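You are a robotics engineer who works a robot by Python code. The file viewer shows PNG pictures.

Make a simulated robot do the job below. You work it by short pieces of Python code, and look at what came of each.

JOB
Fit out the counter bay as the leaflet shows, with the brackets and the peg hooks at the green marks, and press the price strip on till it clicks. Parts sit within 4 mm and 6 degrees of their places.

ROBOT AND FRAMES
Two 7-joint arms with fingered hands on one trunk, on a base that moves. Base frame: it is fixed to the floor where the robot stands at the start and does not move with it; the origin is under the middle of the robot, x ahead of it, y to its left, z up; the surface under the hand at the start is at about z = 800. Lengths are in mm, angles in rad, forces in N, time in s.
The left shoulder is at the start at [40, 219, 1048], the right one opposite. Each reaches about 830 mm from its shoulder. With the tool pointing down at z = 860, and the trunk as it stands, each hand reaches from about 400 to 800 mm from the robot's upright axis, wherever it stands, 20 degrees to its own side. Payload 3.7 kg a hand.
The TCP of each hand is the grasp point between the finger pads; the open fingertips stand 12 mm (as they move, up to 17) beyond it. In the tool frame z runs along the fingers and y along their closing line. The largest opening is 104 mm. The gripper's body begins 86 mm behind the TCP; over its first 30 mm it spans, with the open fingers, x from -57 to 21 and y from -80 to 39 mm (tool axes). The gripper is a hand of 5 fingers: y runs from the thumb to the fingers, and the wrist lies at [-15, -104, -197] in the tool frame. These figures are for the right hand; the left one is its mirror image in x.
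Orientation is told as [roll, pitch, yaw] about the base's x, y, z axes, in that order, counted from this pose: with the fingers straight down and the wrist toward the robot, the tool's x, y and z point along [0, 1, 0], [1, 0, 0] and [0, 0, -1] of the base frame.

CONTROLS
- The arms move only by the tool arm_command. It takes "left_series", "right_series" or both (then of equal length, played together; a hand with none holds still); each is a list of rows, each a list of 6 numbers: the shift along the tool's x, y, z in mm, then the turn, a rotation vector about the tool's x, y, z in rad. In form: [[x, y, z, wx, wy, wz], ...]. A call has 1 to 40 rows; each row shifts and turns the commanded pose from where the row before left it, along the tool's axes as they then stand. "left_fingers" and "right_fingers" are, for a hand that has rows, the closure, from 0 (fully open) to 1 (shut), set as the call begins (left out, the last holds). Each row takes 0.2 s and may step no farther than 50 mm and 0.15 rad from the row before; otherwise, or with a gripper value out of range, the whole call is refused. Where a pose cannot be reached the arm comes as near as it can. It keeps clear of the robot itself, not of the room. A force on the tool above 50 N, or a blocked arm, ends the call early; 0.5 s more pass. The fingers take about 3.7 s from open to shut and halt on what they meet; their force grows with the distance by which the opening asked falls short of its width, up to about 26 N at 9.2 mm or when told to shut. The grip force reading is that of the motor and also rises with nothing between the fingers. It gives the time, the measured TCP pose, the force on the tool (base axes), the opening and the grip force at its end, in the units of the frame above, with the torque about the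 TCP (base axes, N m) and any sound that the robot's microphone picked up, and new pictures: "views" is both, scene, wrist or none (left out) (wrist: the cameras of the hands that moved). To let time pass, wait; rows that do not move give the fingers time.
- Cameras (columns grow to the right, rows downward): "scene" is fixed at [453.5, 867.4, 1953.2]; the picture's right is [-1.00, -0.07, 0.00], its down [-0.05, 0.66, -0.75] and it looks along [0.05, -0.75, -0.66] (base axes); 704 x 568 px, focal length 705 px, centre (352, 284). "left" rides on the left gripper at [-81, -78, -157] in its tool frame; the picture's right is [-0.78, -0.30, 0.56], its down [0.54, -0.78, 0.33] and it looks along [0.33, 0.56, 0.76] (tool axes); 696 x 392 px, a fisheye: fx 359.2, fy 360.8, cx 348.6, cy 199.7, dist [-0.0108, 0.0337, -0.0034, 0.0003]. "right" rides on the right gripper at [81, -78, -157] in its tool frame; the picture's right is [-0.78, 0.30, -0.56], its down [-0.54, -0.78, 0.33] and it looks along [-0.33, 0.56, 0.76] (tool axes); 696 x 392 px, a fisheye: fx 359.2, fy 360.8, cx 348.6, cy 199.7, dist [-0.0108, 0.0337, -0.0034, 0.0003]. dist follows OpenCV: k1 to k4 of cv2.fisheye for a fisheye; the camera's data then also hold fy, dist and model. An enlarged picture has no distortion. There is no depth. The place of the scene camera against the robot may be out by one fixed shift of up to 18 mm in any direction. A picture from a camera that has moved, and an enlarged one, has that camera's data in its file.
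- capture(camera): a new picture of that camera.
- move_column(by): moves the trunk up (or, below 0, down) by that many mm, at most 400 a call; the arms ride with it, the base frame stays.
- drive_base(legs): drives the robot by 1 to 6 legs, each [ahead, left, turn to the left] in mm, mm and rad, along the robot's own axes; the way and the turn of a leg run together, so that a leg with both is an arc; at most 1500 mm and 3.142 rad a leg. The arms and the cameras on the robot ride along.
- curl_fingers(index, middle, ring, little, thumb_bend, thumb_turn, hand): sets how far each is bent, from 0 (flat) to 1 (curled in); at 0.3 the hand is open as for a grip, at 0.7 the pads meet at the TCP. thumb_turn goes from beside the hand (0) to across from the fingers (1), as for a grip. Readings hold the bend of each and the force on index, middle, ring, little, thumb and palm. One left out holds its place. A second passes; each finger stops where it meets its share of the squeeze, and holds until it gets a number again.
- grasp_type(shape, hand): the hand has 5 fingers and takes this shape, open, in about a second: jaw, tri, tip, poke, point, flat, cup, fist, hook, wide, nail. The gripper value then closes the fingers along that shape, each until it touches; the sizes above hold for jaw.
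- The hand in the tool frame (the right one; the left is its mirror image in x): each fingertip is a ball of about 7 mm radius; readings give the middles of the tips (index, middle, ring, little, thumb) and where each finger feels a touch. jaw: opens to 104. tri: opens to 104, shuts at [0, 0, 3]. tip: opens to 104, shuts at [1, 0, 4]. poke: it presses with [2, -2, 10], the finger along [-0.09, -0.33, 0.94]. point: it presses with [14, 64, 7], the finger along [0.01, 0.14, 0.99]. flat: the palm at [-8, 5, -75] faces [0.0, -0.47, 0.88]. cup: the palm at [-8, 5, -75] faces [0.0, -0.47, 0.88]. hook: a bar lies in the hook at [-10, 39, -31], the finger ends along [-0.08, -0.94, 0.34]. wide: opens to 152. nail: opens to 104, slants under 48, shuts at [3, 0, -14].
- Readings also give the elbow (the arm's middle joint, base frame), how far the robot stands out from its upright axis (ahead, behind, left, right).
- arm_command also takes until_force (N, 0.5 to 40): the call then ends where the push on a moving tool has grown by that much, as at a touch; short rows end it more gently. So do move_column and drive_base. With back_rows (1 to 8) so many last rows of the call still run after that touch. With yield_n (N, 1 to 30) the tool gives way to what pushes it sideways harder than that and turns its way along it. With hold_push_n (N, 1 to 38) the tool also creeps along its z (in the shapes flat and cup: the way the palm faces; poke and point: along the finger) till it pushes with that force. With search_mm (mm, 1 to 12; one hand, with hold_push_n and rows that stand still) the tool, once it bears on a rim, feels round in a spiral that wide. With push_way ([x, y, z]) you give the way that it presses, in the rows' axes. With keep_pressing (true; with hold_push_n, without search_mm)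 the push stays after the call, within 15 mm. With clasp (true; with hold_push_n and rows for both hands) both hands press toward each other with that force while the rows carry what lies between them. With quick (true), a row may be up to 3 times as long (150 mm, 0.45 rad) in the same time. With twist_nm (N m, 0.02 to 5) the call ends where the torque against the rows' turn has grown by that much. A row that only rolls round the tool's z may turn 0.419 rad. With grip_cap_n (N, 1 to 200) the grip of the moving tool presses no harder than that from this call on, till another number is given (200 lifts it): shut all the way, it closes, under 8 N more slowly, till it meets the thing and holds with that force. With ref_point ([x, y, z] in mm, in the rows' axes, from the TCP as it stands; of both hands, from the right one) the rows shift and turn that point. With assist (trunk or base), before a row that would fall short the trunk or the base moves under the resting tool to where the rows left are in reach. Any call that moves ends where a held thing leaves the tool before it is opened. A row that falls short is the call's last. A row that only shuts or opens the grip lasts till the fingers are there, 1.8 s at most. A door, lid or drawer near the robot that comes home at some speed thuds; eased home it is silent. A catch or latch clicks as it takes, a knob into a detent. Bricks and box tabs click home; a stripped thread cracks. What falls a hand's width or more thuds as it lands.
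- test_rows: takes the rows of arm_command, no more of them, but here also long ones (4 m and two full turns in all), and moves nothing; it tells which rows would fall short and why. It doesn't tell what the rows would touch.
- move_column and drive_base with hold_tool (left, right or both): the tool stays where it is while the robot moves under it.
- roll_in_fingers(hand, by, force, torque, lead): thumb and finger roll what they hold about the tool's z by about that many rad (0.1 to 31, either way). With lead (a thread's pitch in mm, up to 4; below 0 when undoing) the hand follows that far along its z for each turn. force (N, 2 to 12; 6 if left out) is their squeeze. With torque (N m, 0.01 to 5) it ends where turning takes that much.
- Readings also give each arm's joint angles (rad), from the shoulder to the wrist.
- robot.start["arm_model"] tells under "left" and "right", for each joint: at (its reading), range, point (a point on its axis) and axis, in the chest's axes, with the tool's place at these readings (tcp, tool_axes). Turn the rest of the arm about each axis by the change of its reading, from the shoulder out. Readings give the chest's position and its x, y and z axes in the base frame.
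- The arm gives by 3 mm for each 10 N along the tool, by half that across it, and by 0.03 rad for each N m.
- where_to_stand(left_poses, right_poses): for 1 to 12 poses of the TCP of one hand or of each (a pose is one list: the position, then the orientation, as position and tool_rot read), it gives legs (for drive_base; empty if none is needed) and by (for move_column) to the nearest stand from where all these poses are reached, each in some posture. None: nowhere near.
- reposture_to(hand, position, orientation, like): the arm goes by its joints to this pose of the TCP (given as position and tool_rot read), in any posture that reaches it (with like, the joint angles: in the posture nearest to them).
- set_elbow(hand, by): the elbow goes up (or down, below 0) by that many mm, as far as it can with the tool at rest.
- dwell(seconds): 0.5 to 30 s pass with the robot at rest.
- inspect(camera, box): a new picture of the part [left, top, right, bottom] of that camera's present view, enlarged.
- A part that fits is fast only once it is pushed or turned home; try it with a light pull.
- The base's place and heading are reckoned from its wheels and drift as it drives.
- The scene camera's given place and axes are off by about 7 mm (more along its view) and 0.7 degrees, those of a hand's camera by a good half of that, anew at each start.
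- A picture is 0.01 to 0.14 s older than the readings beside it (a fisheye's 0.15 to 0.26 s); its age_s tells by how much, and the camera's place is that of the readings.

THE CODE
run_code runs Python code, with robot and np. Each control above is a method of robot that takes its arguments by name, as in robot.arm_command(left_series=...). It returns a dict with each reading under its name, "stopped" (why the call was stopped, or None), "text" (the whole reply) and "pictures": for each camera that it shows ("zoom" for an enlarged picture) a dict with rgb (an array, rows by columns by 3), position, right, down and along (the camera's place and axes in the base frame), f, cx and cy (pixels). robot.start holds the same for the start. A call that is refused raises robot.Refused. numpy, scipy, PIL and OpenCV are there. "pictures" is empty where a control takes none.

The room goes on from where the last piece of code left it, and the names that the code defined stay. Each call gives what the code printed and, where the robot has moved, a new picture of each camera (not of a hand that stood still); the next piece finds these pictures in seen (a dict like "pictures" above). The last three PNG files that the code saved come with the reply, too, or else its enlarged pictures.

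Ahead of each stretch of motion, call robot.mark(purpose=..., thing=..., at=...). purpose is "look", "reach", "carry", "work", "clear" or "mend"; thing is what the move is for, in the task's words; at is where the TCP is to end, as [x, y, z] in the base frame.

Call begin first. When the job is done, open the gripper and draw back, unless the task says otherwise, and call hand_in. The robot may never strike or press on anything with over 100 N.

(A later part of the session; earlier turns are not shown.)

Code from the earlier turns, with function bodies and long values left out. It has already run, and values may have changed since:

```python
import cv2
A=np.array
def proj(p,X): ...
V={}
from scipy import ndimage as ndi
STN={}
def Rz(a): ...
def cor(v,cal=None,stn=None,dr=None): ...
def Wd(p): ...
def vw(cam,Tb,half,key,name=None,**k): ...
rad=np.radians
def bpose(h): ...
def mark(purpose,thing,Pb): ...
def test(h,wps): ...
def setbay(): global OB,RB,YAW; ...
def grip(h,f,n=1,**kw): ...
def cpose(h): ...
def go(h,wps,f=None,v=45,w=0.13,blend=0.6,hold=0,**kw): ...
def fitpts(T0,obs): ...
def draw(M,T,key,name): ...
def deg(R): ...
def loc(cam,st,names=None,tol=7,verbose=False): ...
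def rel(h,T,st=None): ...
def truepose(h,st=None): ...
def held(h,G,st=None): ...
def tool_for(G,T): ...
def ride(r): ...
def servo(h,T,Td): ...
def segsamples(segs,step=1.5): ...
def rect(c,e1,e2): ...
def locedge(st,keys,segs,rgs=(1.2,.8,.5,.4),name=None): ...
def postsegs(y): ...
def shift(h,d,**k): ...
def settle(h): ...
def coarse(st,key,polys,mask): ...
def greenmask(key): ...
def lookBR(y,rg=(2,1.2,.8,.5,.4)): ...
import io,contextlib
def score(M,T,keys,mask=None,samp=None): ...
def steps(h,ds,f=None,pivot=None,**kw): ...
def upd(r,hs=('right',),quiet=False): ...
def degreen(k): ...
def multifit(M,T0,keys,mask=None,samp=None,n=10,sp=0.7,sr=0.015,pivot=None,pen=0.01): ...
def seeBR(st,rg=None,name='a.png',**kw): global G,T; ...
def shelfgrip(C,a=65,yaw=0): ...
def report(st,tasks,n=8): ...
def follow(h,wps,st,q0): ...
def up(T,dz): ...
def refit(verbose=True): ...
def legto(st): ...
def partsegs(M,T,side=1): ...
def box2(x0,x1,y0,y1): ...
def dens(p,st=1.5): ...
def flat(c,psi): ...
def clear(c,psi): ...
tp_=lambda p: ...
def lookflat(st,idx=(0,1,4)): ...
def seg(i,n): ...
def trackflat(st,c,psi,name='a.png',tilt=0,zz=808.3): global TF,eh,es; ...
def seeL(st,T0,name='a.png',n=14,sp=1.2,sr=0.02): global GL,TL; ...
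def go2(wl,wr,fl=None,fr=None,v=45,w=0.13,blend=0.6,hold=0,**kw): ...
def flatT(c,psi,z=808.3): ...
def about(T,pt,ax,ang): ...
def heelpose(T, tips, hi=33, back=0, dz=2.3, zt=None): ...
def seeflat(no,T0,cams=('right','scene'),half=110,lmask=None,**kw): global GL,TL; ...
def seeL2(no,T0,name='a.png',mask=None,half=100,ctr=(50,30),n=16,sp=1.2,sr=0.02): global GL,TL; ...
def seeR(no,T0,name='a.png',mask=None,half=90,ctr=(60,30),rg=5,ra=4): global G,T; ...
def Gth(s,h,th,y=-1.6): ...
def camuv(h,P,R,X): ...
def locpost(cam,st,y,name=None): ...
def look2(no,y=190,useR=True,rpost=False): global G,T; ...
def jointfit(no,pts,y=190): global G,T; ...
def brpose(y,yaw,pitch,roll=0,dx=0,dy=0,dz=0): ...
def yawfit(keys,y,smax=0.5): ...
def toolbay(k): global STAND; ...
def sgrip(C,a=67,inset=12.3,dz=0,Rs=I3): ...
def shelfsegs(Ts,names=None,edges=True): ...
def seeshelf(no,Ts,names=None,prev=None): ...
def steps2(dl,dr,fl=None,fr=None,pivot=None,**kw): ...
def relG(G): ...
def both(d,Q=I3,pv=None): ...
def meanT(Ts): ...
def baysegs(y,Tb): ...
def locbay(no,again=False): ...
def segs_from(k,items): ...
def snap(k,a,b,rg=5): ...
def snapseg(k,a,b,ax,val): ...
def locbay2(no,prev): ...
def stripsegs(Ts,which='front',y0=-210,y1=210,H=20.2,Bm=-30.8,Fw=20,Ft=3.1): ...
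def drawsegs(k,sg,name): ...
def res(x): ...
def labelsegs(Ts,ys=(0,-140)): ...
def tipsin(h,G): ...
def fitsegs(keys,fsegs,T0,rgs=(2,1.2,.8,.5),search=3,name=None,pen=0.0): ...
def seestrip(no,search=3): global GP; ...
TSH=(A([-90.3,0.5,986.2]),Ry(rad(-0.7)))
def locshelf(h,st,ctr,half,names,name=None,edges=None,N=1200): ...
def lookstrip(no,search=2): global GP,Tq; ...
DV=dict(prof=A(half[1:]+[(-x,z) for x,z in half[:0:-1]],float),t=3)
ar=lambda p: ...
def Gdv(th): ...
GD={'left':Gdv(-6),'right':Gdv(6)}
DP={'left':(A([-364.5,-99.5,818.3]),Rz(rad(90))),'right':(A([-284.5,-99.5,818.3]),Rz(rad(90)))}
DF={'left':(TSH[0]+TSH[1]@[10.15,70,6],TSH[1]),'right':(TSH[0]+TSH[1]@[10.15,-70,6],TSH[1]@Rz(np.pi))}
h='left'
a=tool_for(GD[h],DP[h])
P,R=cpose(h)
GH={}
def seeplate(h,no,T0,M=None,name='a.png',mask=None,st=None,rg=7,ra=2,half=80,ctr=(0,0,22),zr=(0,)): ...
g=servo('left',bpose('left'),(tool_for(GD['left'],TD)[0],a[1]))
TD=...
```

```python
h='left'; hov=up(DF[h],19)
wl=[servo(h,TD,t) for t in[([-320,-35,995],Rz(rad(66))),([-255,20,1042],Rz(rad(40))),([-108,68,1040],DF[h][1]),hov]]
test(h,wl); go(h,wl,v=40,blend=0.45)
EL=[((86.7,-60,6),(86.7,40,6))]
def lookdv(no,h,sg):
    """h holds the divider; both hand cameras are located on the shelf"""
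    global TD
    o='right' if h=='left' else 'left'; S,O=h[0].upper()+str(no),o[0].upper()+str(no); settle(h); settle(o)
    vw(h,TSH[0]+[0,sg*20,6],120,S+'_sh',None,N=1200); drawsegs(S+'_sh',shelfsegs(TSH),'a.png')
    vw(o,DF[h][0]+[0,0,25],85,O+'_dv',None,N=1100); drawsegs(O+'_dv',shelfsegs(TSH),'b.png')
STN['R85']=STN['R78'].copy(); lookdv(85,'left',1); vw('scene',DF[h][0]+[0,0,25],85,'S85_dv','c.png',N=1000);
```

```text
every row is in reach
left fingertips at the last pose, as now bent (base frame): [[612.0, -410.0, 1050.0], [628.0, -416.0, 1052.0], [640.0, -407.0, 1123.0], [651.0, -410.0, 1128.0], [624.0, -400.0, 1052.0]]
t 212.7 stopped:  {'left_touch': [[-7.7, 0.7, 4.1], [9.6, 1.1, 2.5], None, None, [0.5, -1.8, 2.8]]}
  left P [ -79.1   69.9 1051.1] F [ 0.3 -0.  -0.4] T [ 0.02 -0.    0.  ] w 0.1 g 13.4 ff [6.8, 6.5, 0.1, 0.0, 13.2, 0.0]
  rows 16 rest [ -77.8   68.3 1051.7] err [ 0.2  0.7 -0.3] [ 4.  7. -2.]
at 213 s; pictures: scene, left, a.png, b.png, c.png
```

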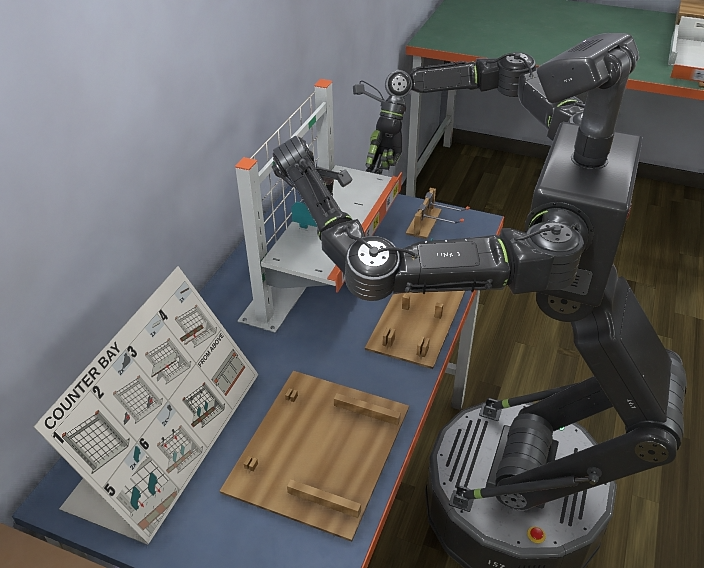

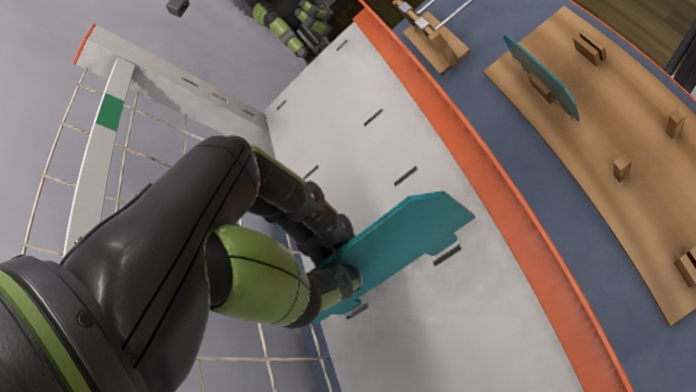

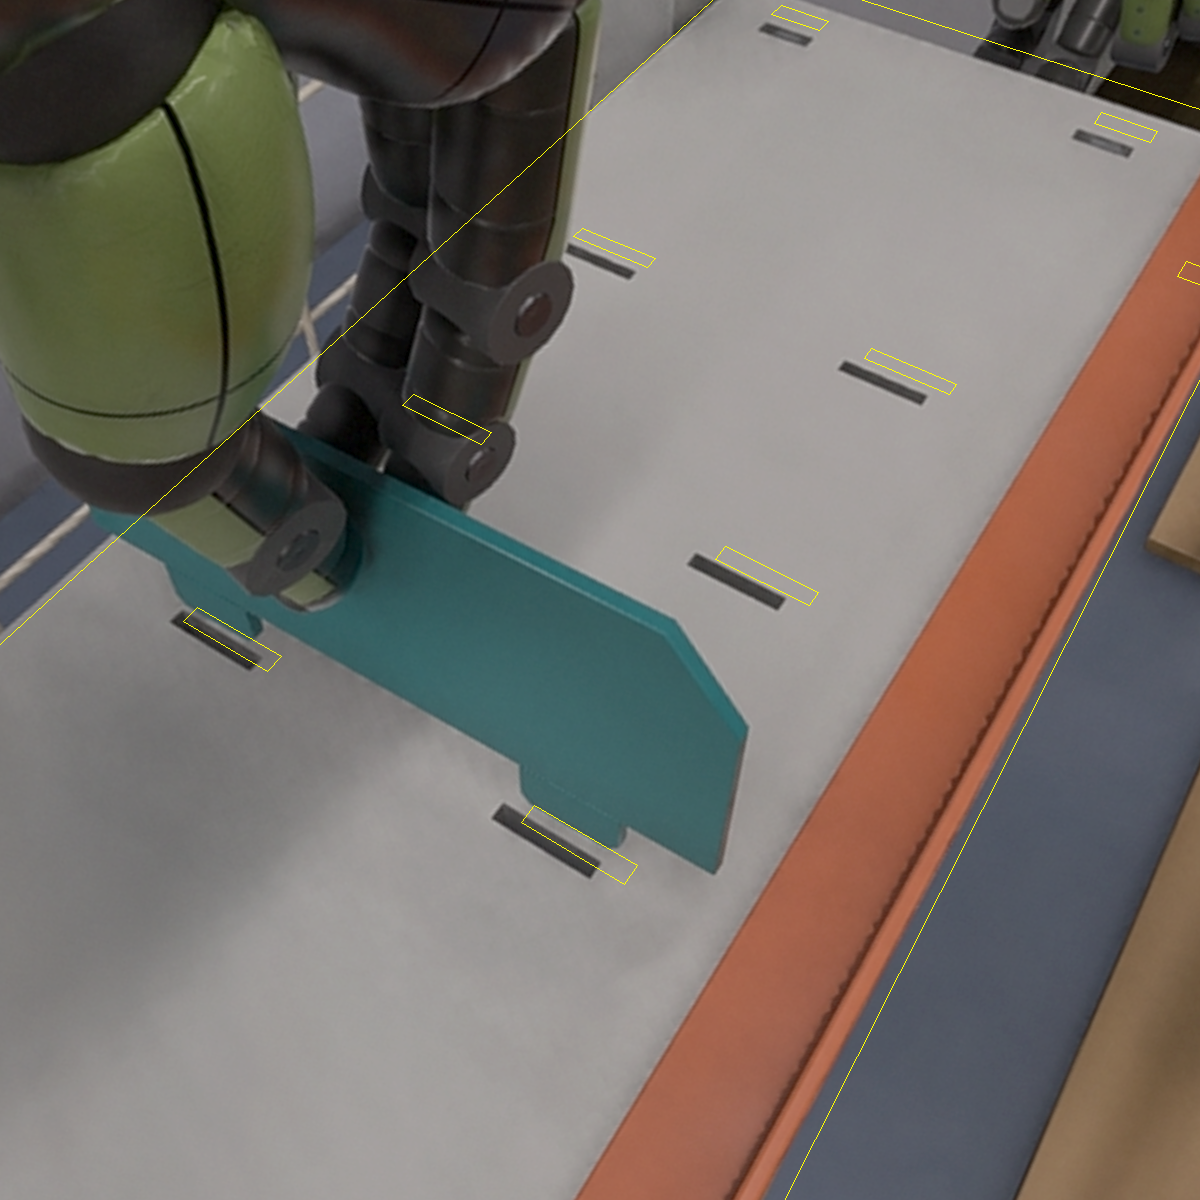

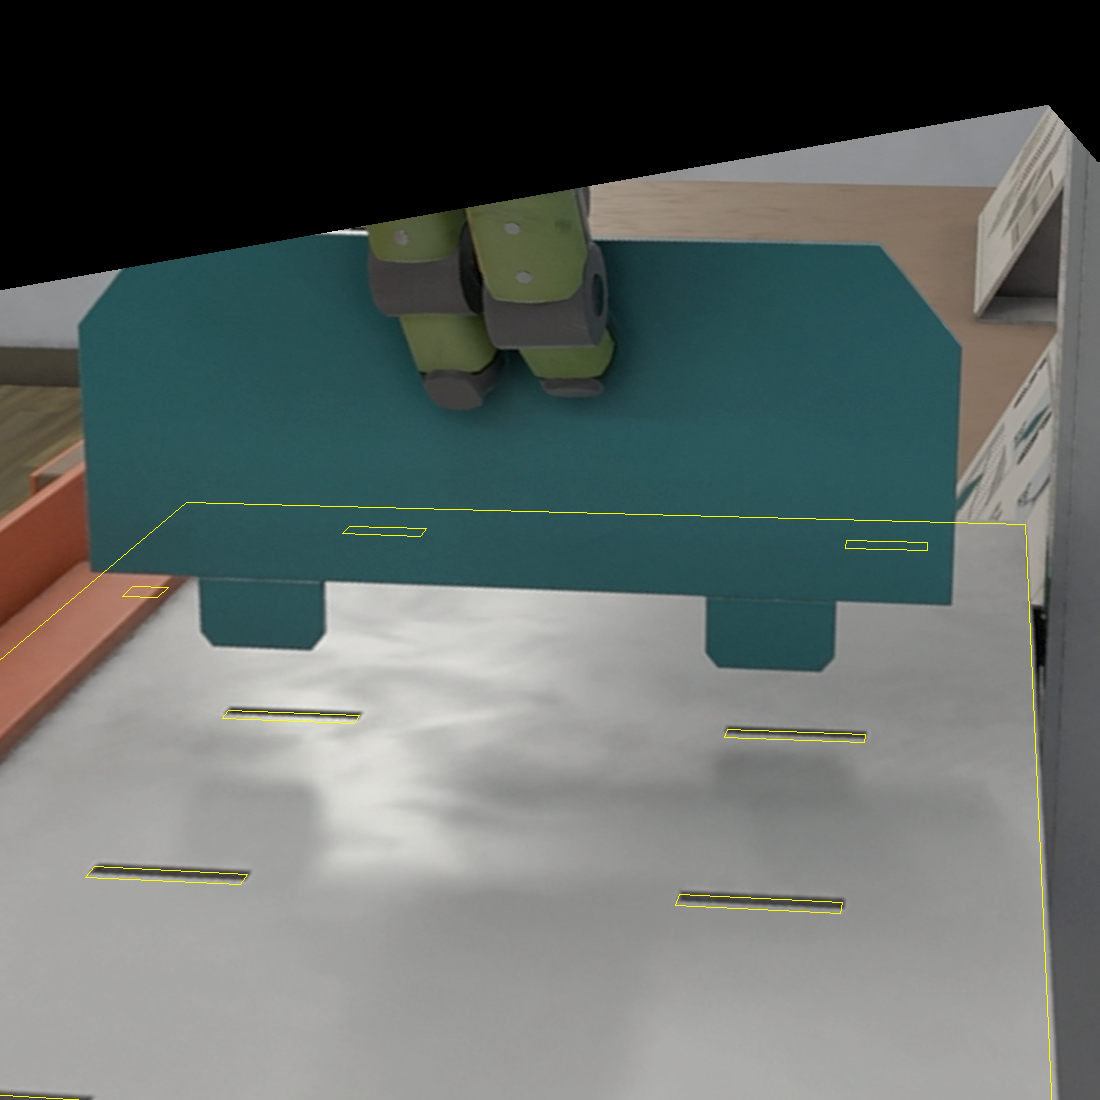

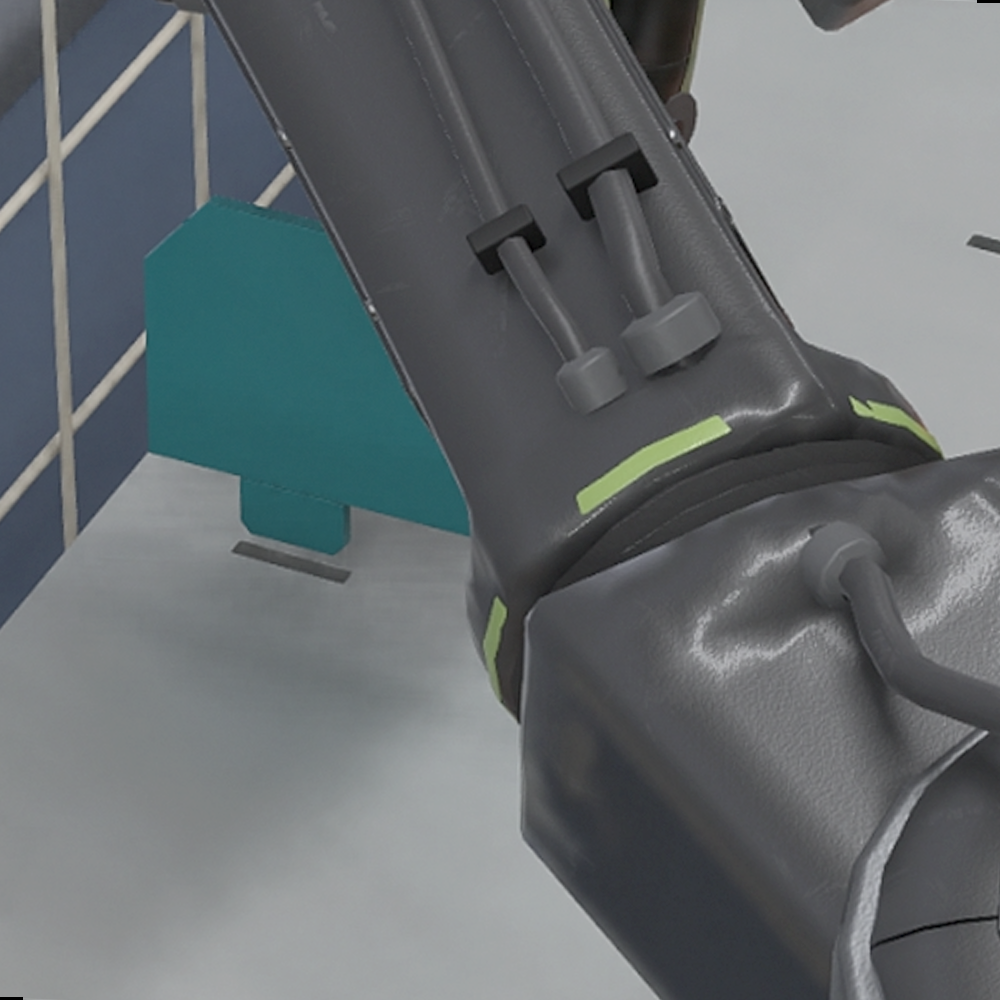

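```python
locshelf('left','L85',[10,20,6],120,['d1B','d1F','d2F','d3F','d3B'],name='a.png')
print(STN['L85'],STN['R85'])
```

```text
locedge L85 [158] [-8.6  -0.25  6.17] [-1.2 -2.9  9.5] med 0.13
[-8.276  2.363  6.174 -0.002 -0.002  0.009] [ 1.764  0.131 -1.522  0.002 -0.001  0.004]
at 213 s; pictures: a.png
```

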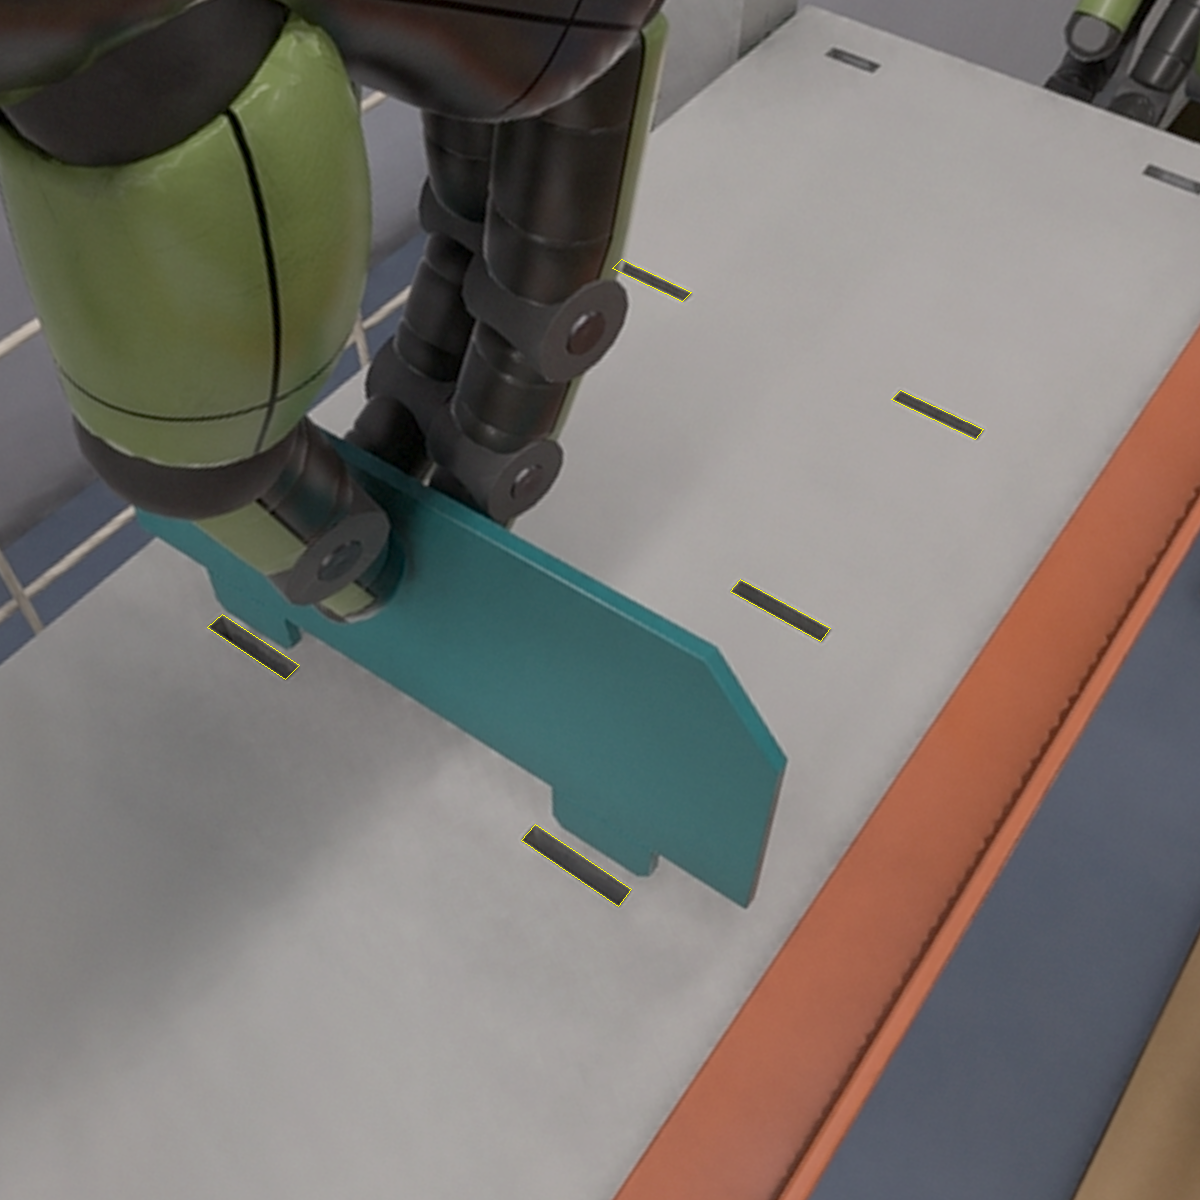

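```python
locedge3('L85',['L85_sh'],shelfsegs(TSH,['d1B','d1F','d2F','d3F','d3B','hRB'],False),(1.2,.8,.5,.4))
T0=held('left',GH['left'],'L85'); print(T0[0],deg(T0[1]@DF['left'][1].T))
vw('left',T0[0]+[0,0,15],80,'L85_dv',None,N=1100)
mkL=lambda S:(S[:,0]<-12)|((S[:,2]>50)&(S[:,0]<8))|((S[:,2]<1)&(S[:,0]<10))|(S[:,2]<-1)
mkO=lambda S:(S[:,2]<25)|(np.abs(S[:,0])>45)
mk={'L85_dv':mkL,'R85_dv':mkO}
TD=multifit(DV,T0,['L85_dv','R85_dv'],mk,n=12,sp=1.2,pivot=T0[0])
print(TD[0]-DF['left'][0],deg(TD[1]@DF['left'][1].T))
draw(DV,TD,'L85_dv','a.png'); draw(DV,TD,'R85_dv','b.png')
```

```text
locedge L85 [188] [-8.71 -0.36  6.26] [-0.8 -3.  10.1] med 0.12
[ -86.528   70.493 1018.794] [-0.19  0.52  0.5 ]
score 1.130
[-5.331 -0.975 23.023] [1.25 0.65 0.66]
at 213 s; pictures: a.png, b.png
```

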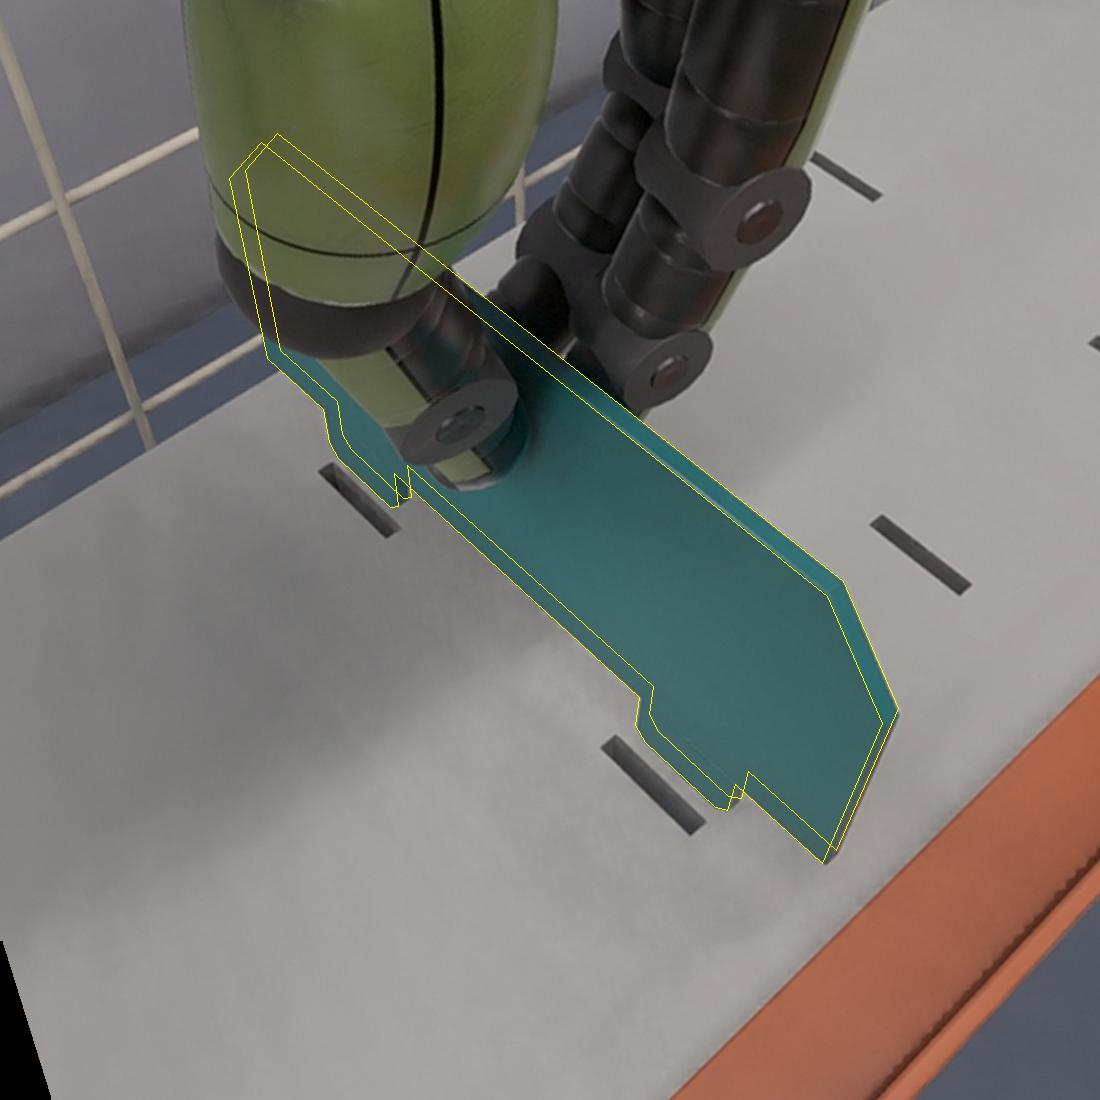

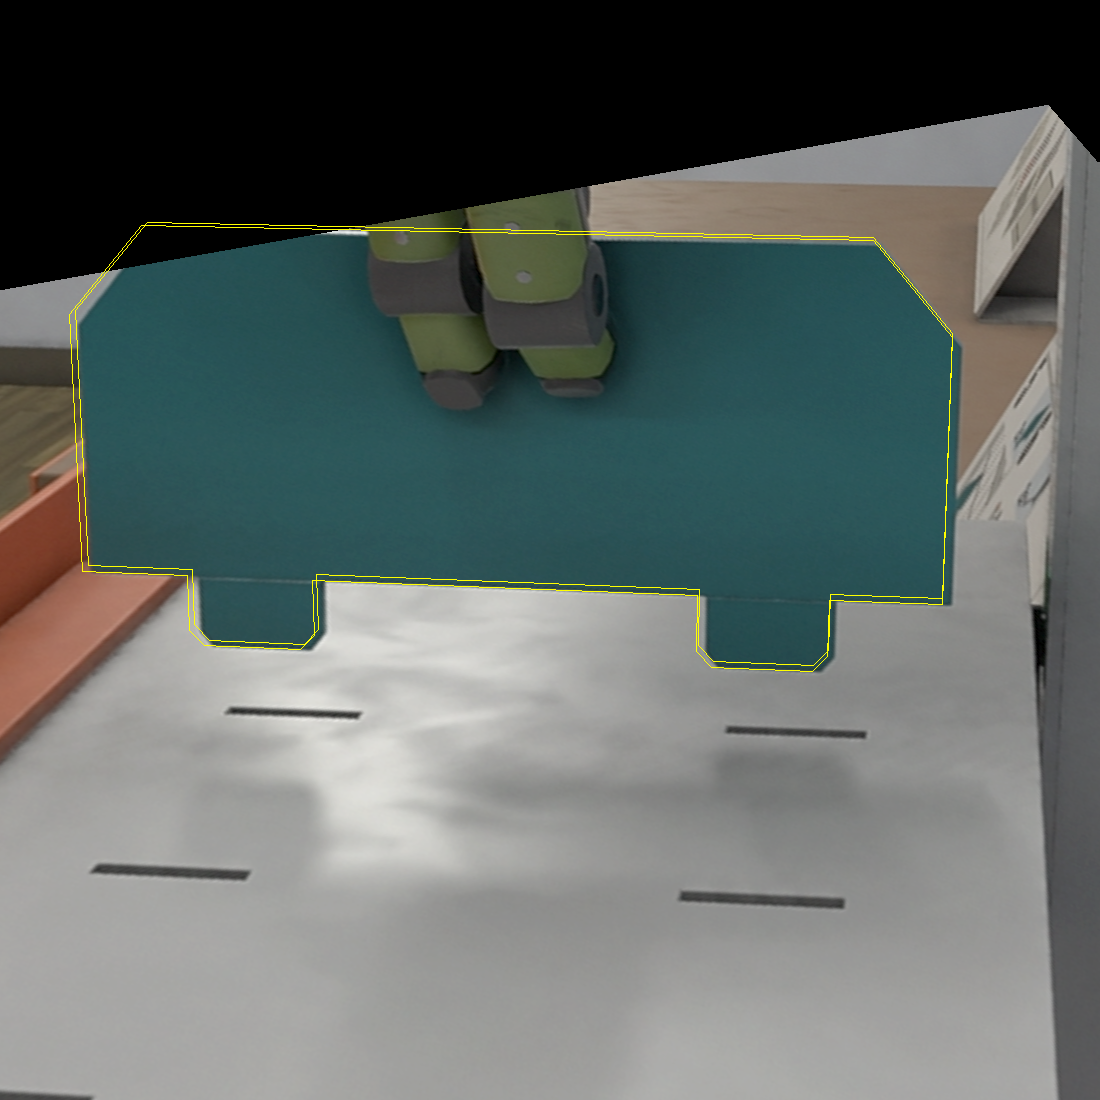

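```python
drawsegs('R85_dv',shelfsegs(TSH),'c.png')
Tr=multifit(DV,(TD[0]+[1.2,0,-0.5],TD[1]),['R85_dv'],mk,n=8,sp=.6,pivot=TD[0]); print(Tr[0]-DF['left'][0],deg(Tr[1]@DF['left'][1].T))
TD=multifit(DV,(TD[0]+[1.2,-0.5,-0.8],TD[1]),['L85_dv','R85_dv'],mk,n=16,sp=.8,pivot=TD[0],pen=0.0)
print(TD[0]-DF['left'][0],deg(TD[1]@DF['left'][1].T))
draw(DV,TD,'L85_dv','a.png'); draw(DV,TD,'R85_dv','b.png')
```

```text
score 0.667
[-4.513  2.775 21.959] [4.17 1.19 2.32]
score 1.179
[-4.169 -0.957 23.017] [1.29 0.67 0.73]
at 213 s; pictures: c.png, a.png, b.png
```

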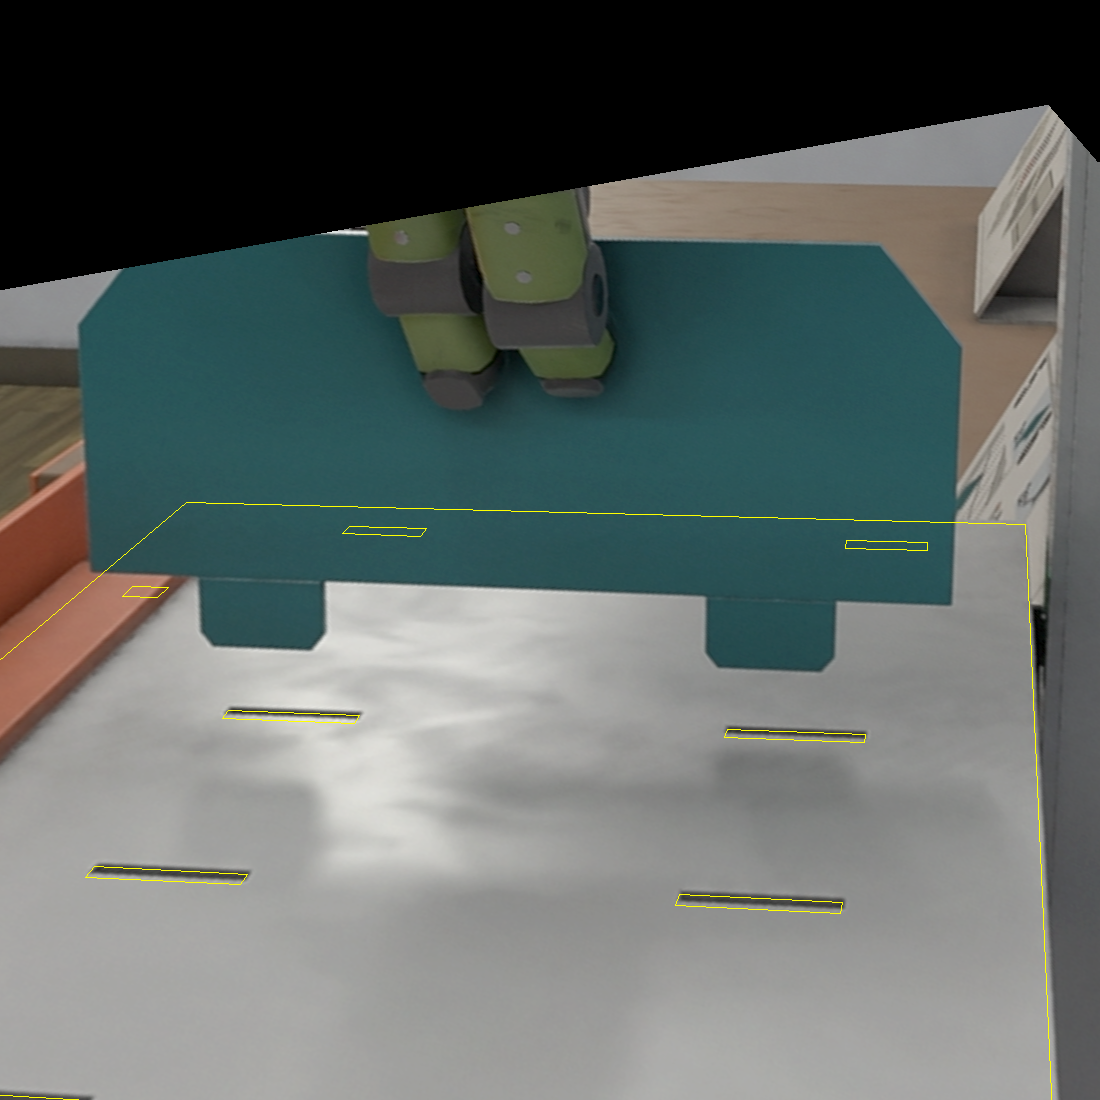

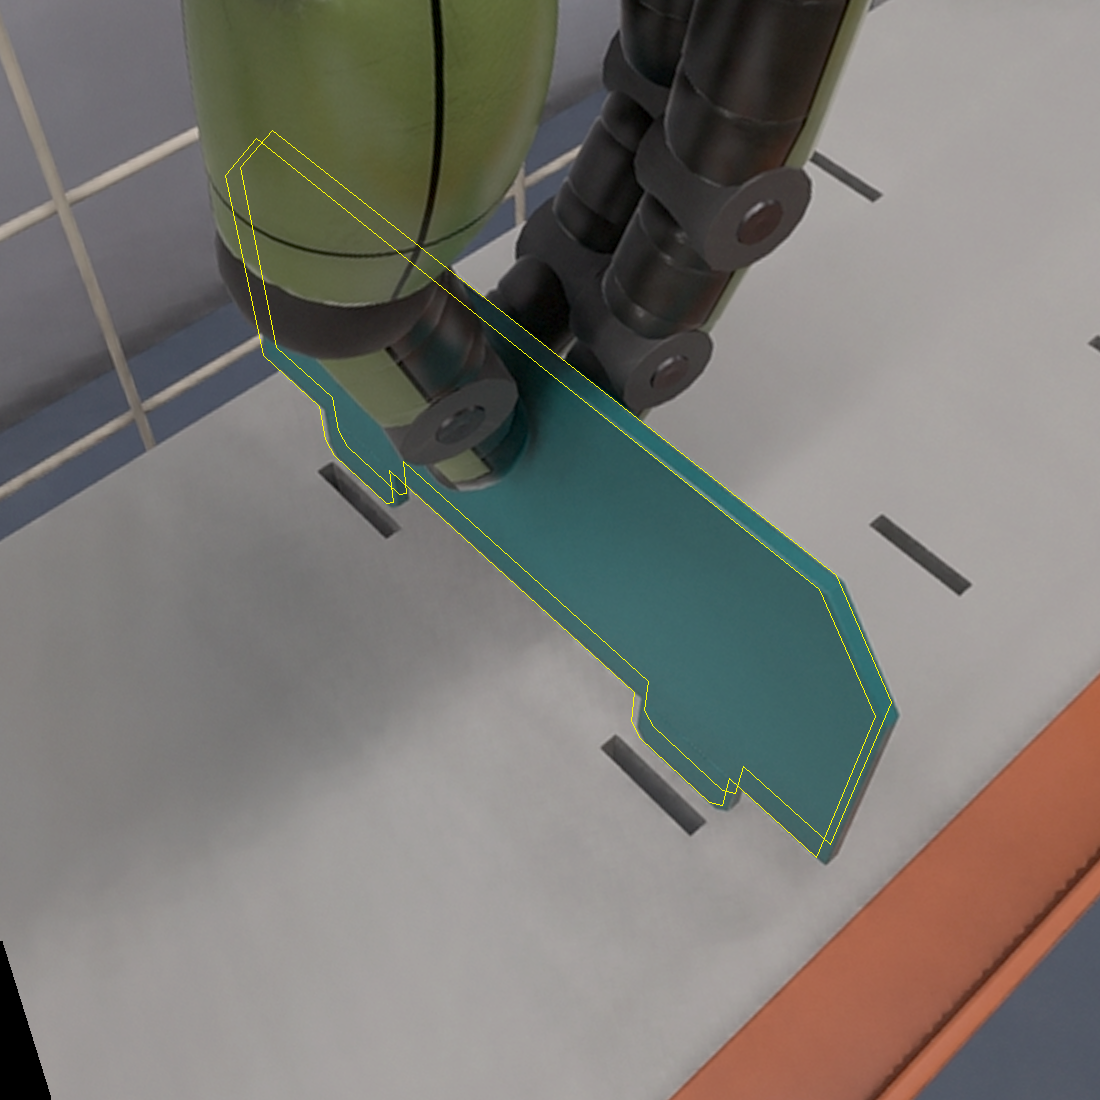

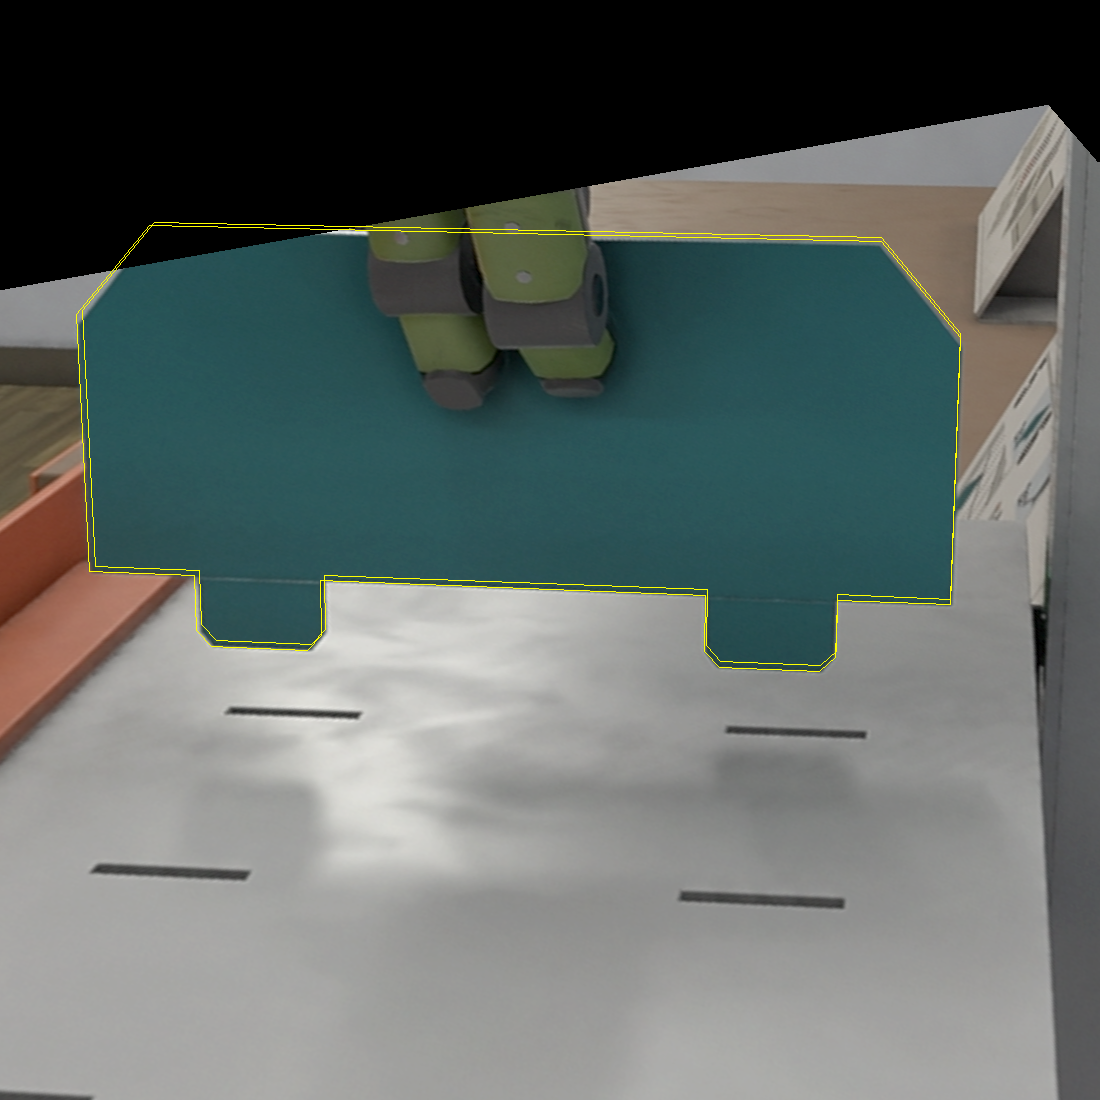

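```python
locedge3('R85',['R85_dv'],shelfsegs(TSH,['d1B','d1F','d2B','d2F'],False),(1.0,.7,.5,.4),name='c.png')
TD=multifit(DV,(TD[0]+[0,-0.5,-0.8],TD[1]),['L85_dv','R85_dv'],mk,n=16,sp=.6,pivot=TD[0],pen=0.0)
print(TD[0]-DF['left'][0],deg(TD[1]@DF['left'][1].T))
draw(DV,TD,'L85_dv','a.png'); draw(DV,TD,'R85_dv','b.png')
```

```text
locedge R85 [74] [0.58 1.36 0.99] [-3.  -2.8 -0.6] med 0.034
score 1.086
[-3.182 -0.769 23.477] [1.18 0.62 0.66]
at 213 s; pictures: c.png, a.png, b.png
```

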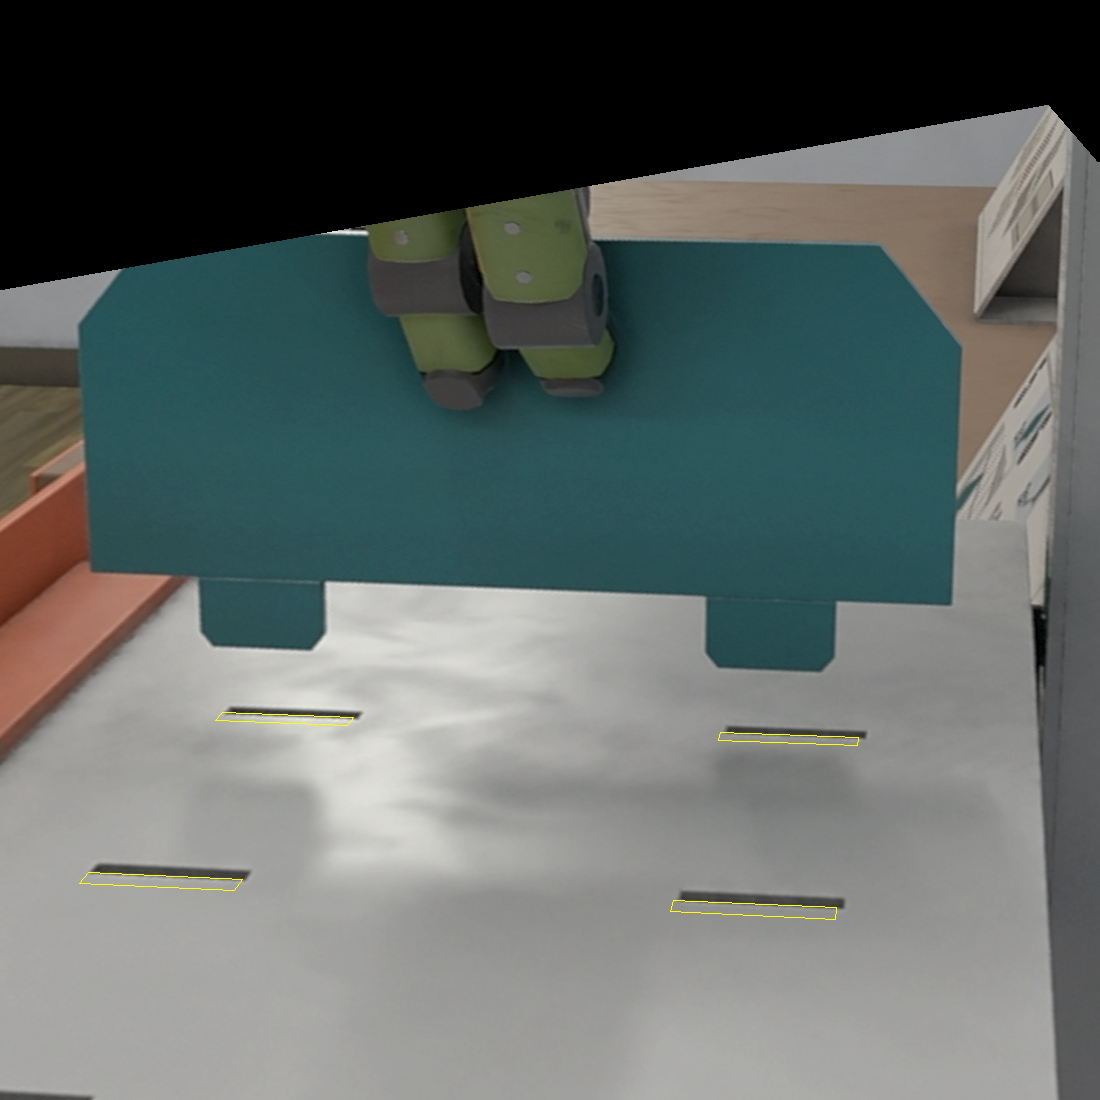

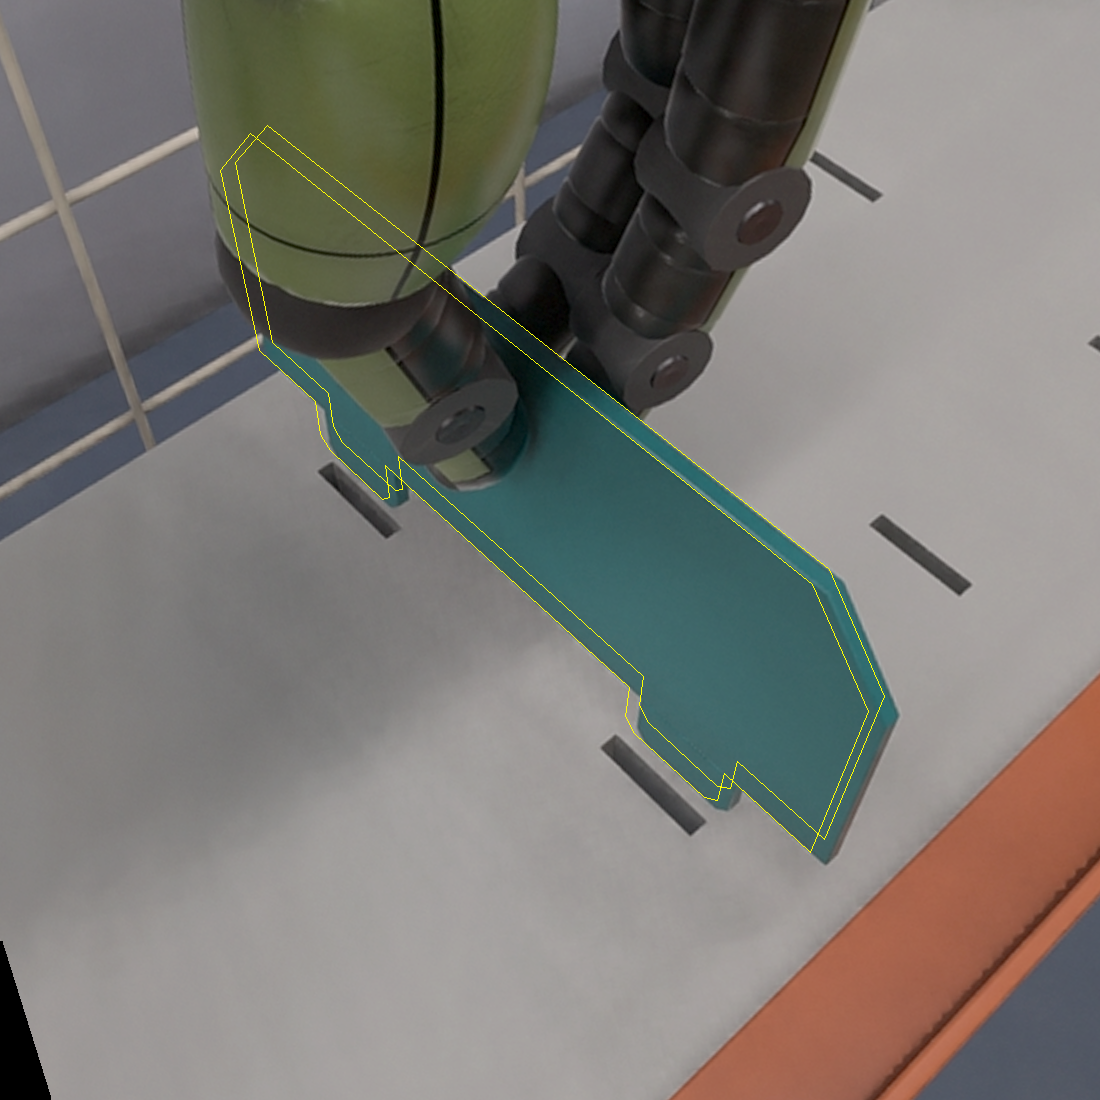

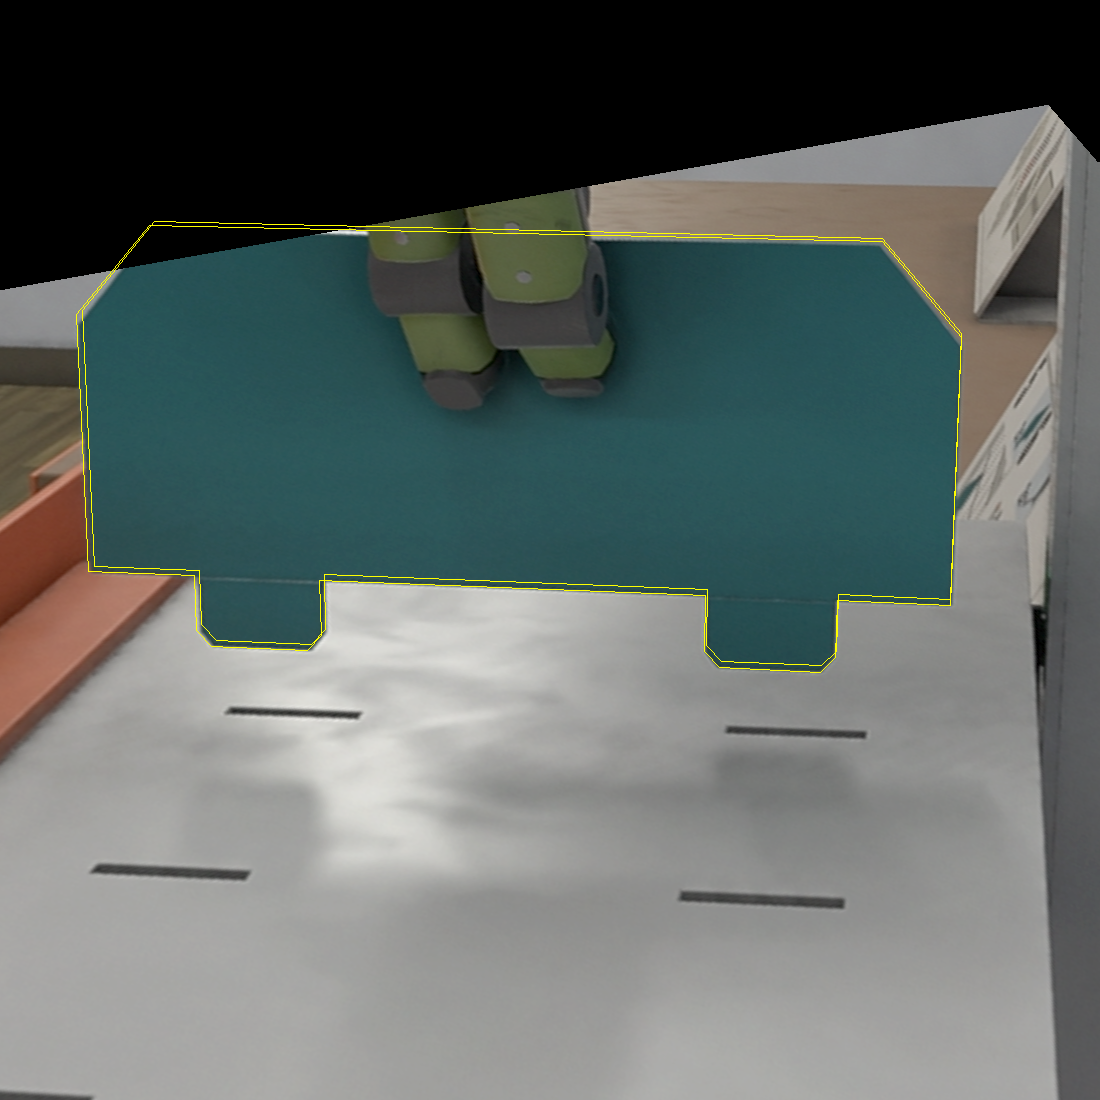

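```python
from scipy.optimize import least_squares as _ls
def locblob(st,keys,names,prior=None,win=3.0,name=None,wp=0.05,wr=20):
    if prior is not None: STN[st]=A(prior,float).copy()
    s0=STN[st].copy(); obs=[]
    for k in keys:
        v=cor(V[k]); g=V[k]['rgb'].astype(float).mean(2); H,W_=g.shape
        for n in names:
            q=A([s[0] for s in shelfsegs(TSH,[n],False)]); u=proj(v,Wd(q)); sc=v['f']/np.linalg.norm(Wd(q.mean(0))-v['position'])
            if u.min()<15 or u.max()>H-15: continue
            m=np.zeros(g.shape,np.uint8); cv2.fillPoly(m,[np.round(u).astype(np.int32)],1); m=ndi.distance_transform_edt(m==0)<win*sc
            hi=np.percentile(g[m],65); lo=np.percentile(g[m],3); b=(g<hi-0.4*(hi-lo))&m; l,nl=ndi.label(b)
            if nl==0: continue
            b=ndi.binary_fill_holes(l==1+np.argmax(ndi.sum(b,l,range(1,nl+1)))); yy,xx=np.nonzero(b); ar=cv2.contourArea(u.astype(np.float32))
            if not 0.6<len(xx)/ar<1.6: print(' skip',k,n,round(len(xx)/ar,2)); continue
            obs.append((k,q,A([xx.mean()+.5,yy.mean()+.5]),sc,n))
    def res(p):
        STN[st]=s0+p; r=[]
        for k,q,c,sc,n in obs:
            u=proj(cor(V[k]),Wd(q)); M=cv2.moments((u*100).astype(np.float32)); r+=list((proj(cor(V[k]),Wd(q.mean(0))[None])[0]-c)/sc)
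        return np.r_[r,p[:3]*wp,p[3:]*wr]
    r=_ls(res,np.zeros(6),x_scale=[1,1,1,.003,.003,.003]); e=res(r.x)[:-6].reshape(-1,2)
    print('locblob',st,STN[st].round(4),{o[4]:tuple(x.round(2)) for o,x in zip(obs,e)})
    if name: drawsegs(keys[0],shelfsegs(TSH),name)
locblob('R85',['R85_dv'],['d1B','d1F','d2B','d2F'],prior=STN['R78'],name='c.png')
TD=multifit(DV,(DF['left'][0]+[-4.7,-1.3,22.2],TD[1]),['L85_dv','R85_dv'],mk,n=16,sp=.4,pivot=TD[0],pen=0.0)
print(TD[0]-DF['left'][0],deg(TD[1]@DF['left'][1].T))
draw(DV,TD,'L85_dv','a.png'); draw(DV,TD,'R85_dv','b.png')
```

```text
locblob R85 [-0.602 -0.129 -1.093 -0.001 -0.002 -0.001] {'d1B': (np.float64(-0.01), np.float64(-0.01)), 'd1F': (np.float64(0.08), np.float64(0.02)), 'd2B': (np.float64(0.01), np.float64(-0.01)), 'd2F': (np.float64(-0.08), np.float64(0.0))}
score 1.271
[-4.651 -1.237 22.41 ] [1.44 0.64 0.7 ]
at 213 s; pictures: c.png, a.png, b.png
```

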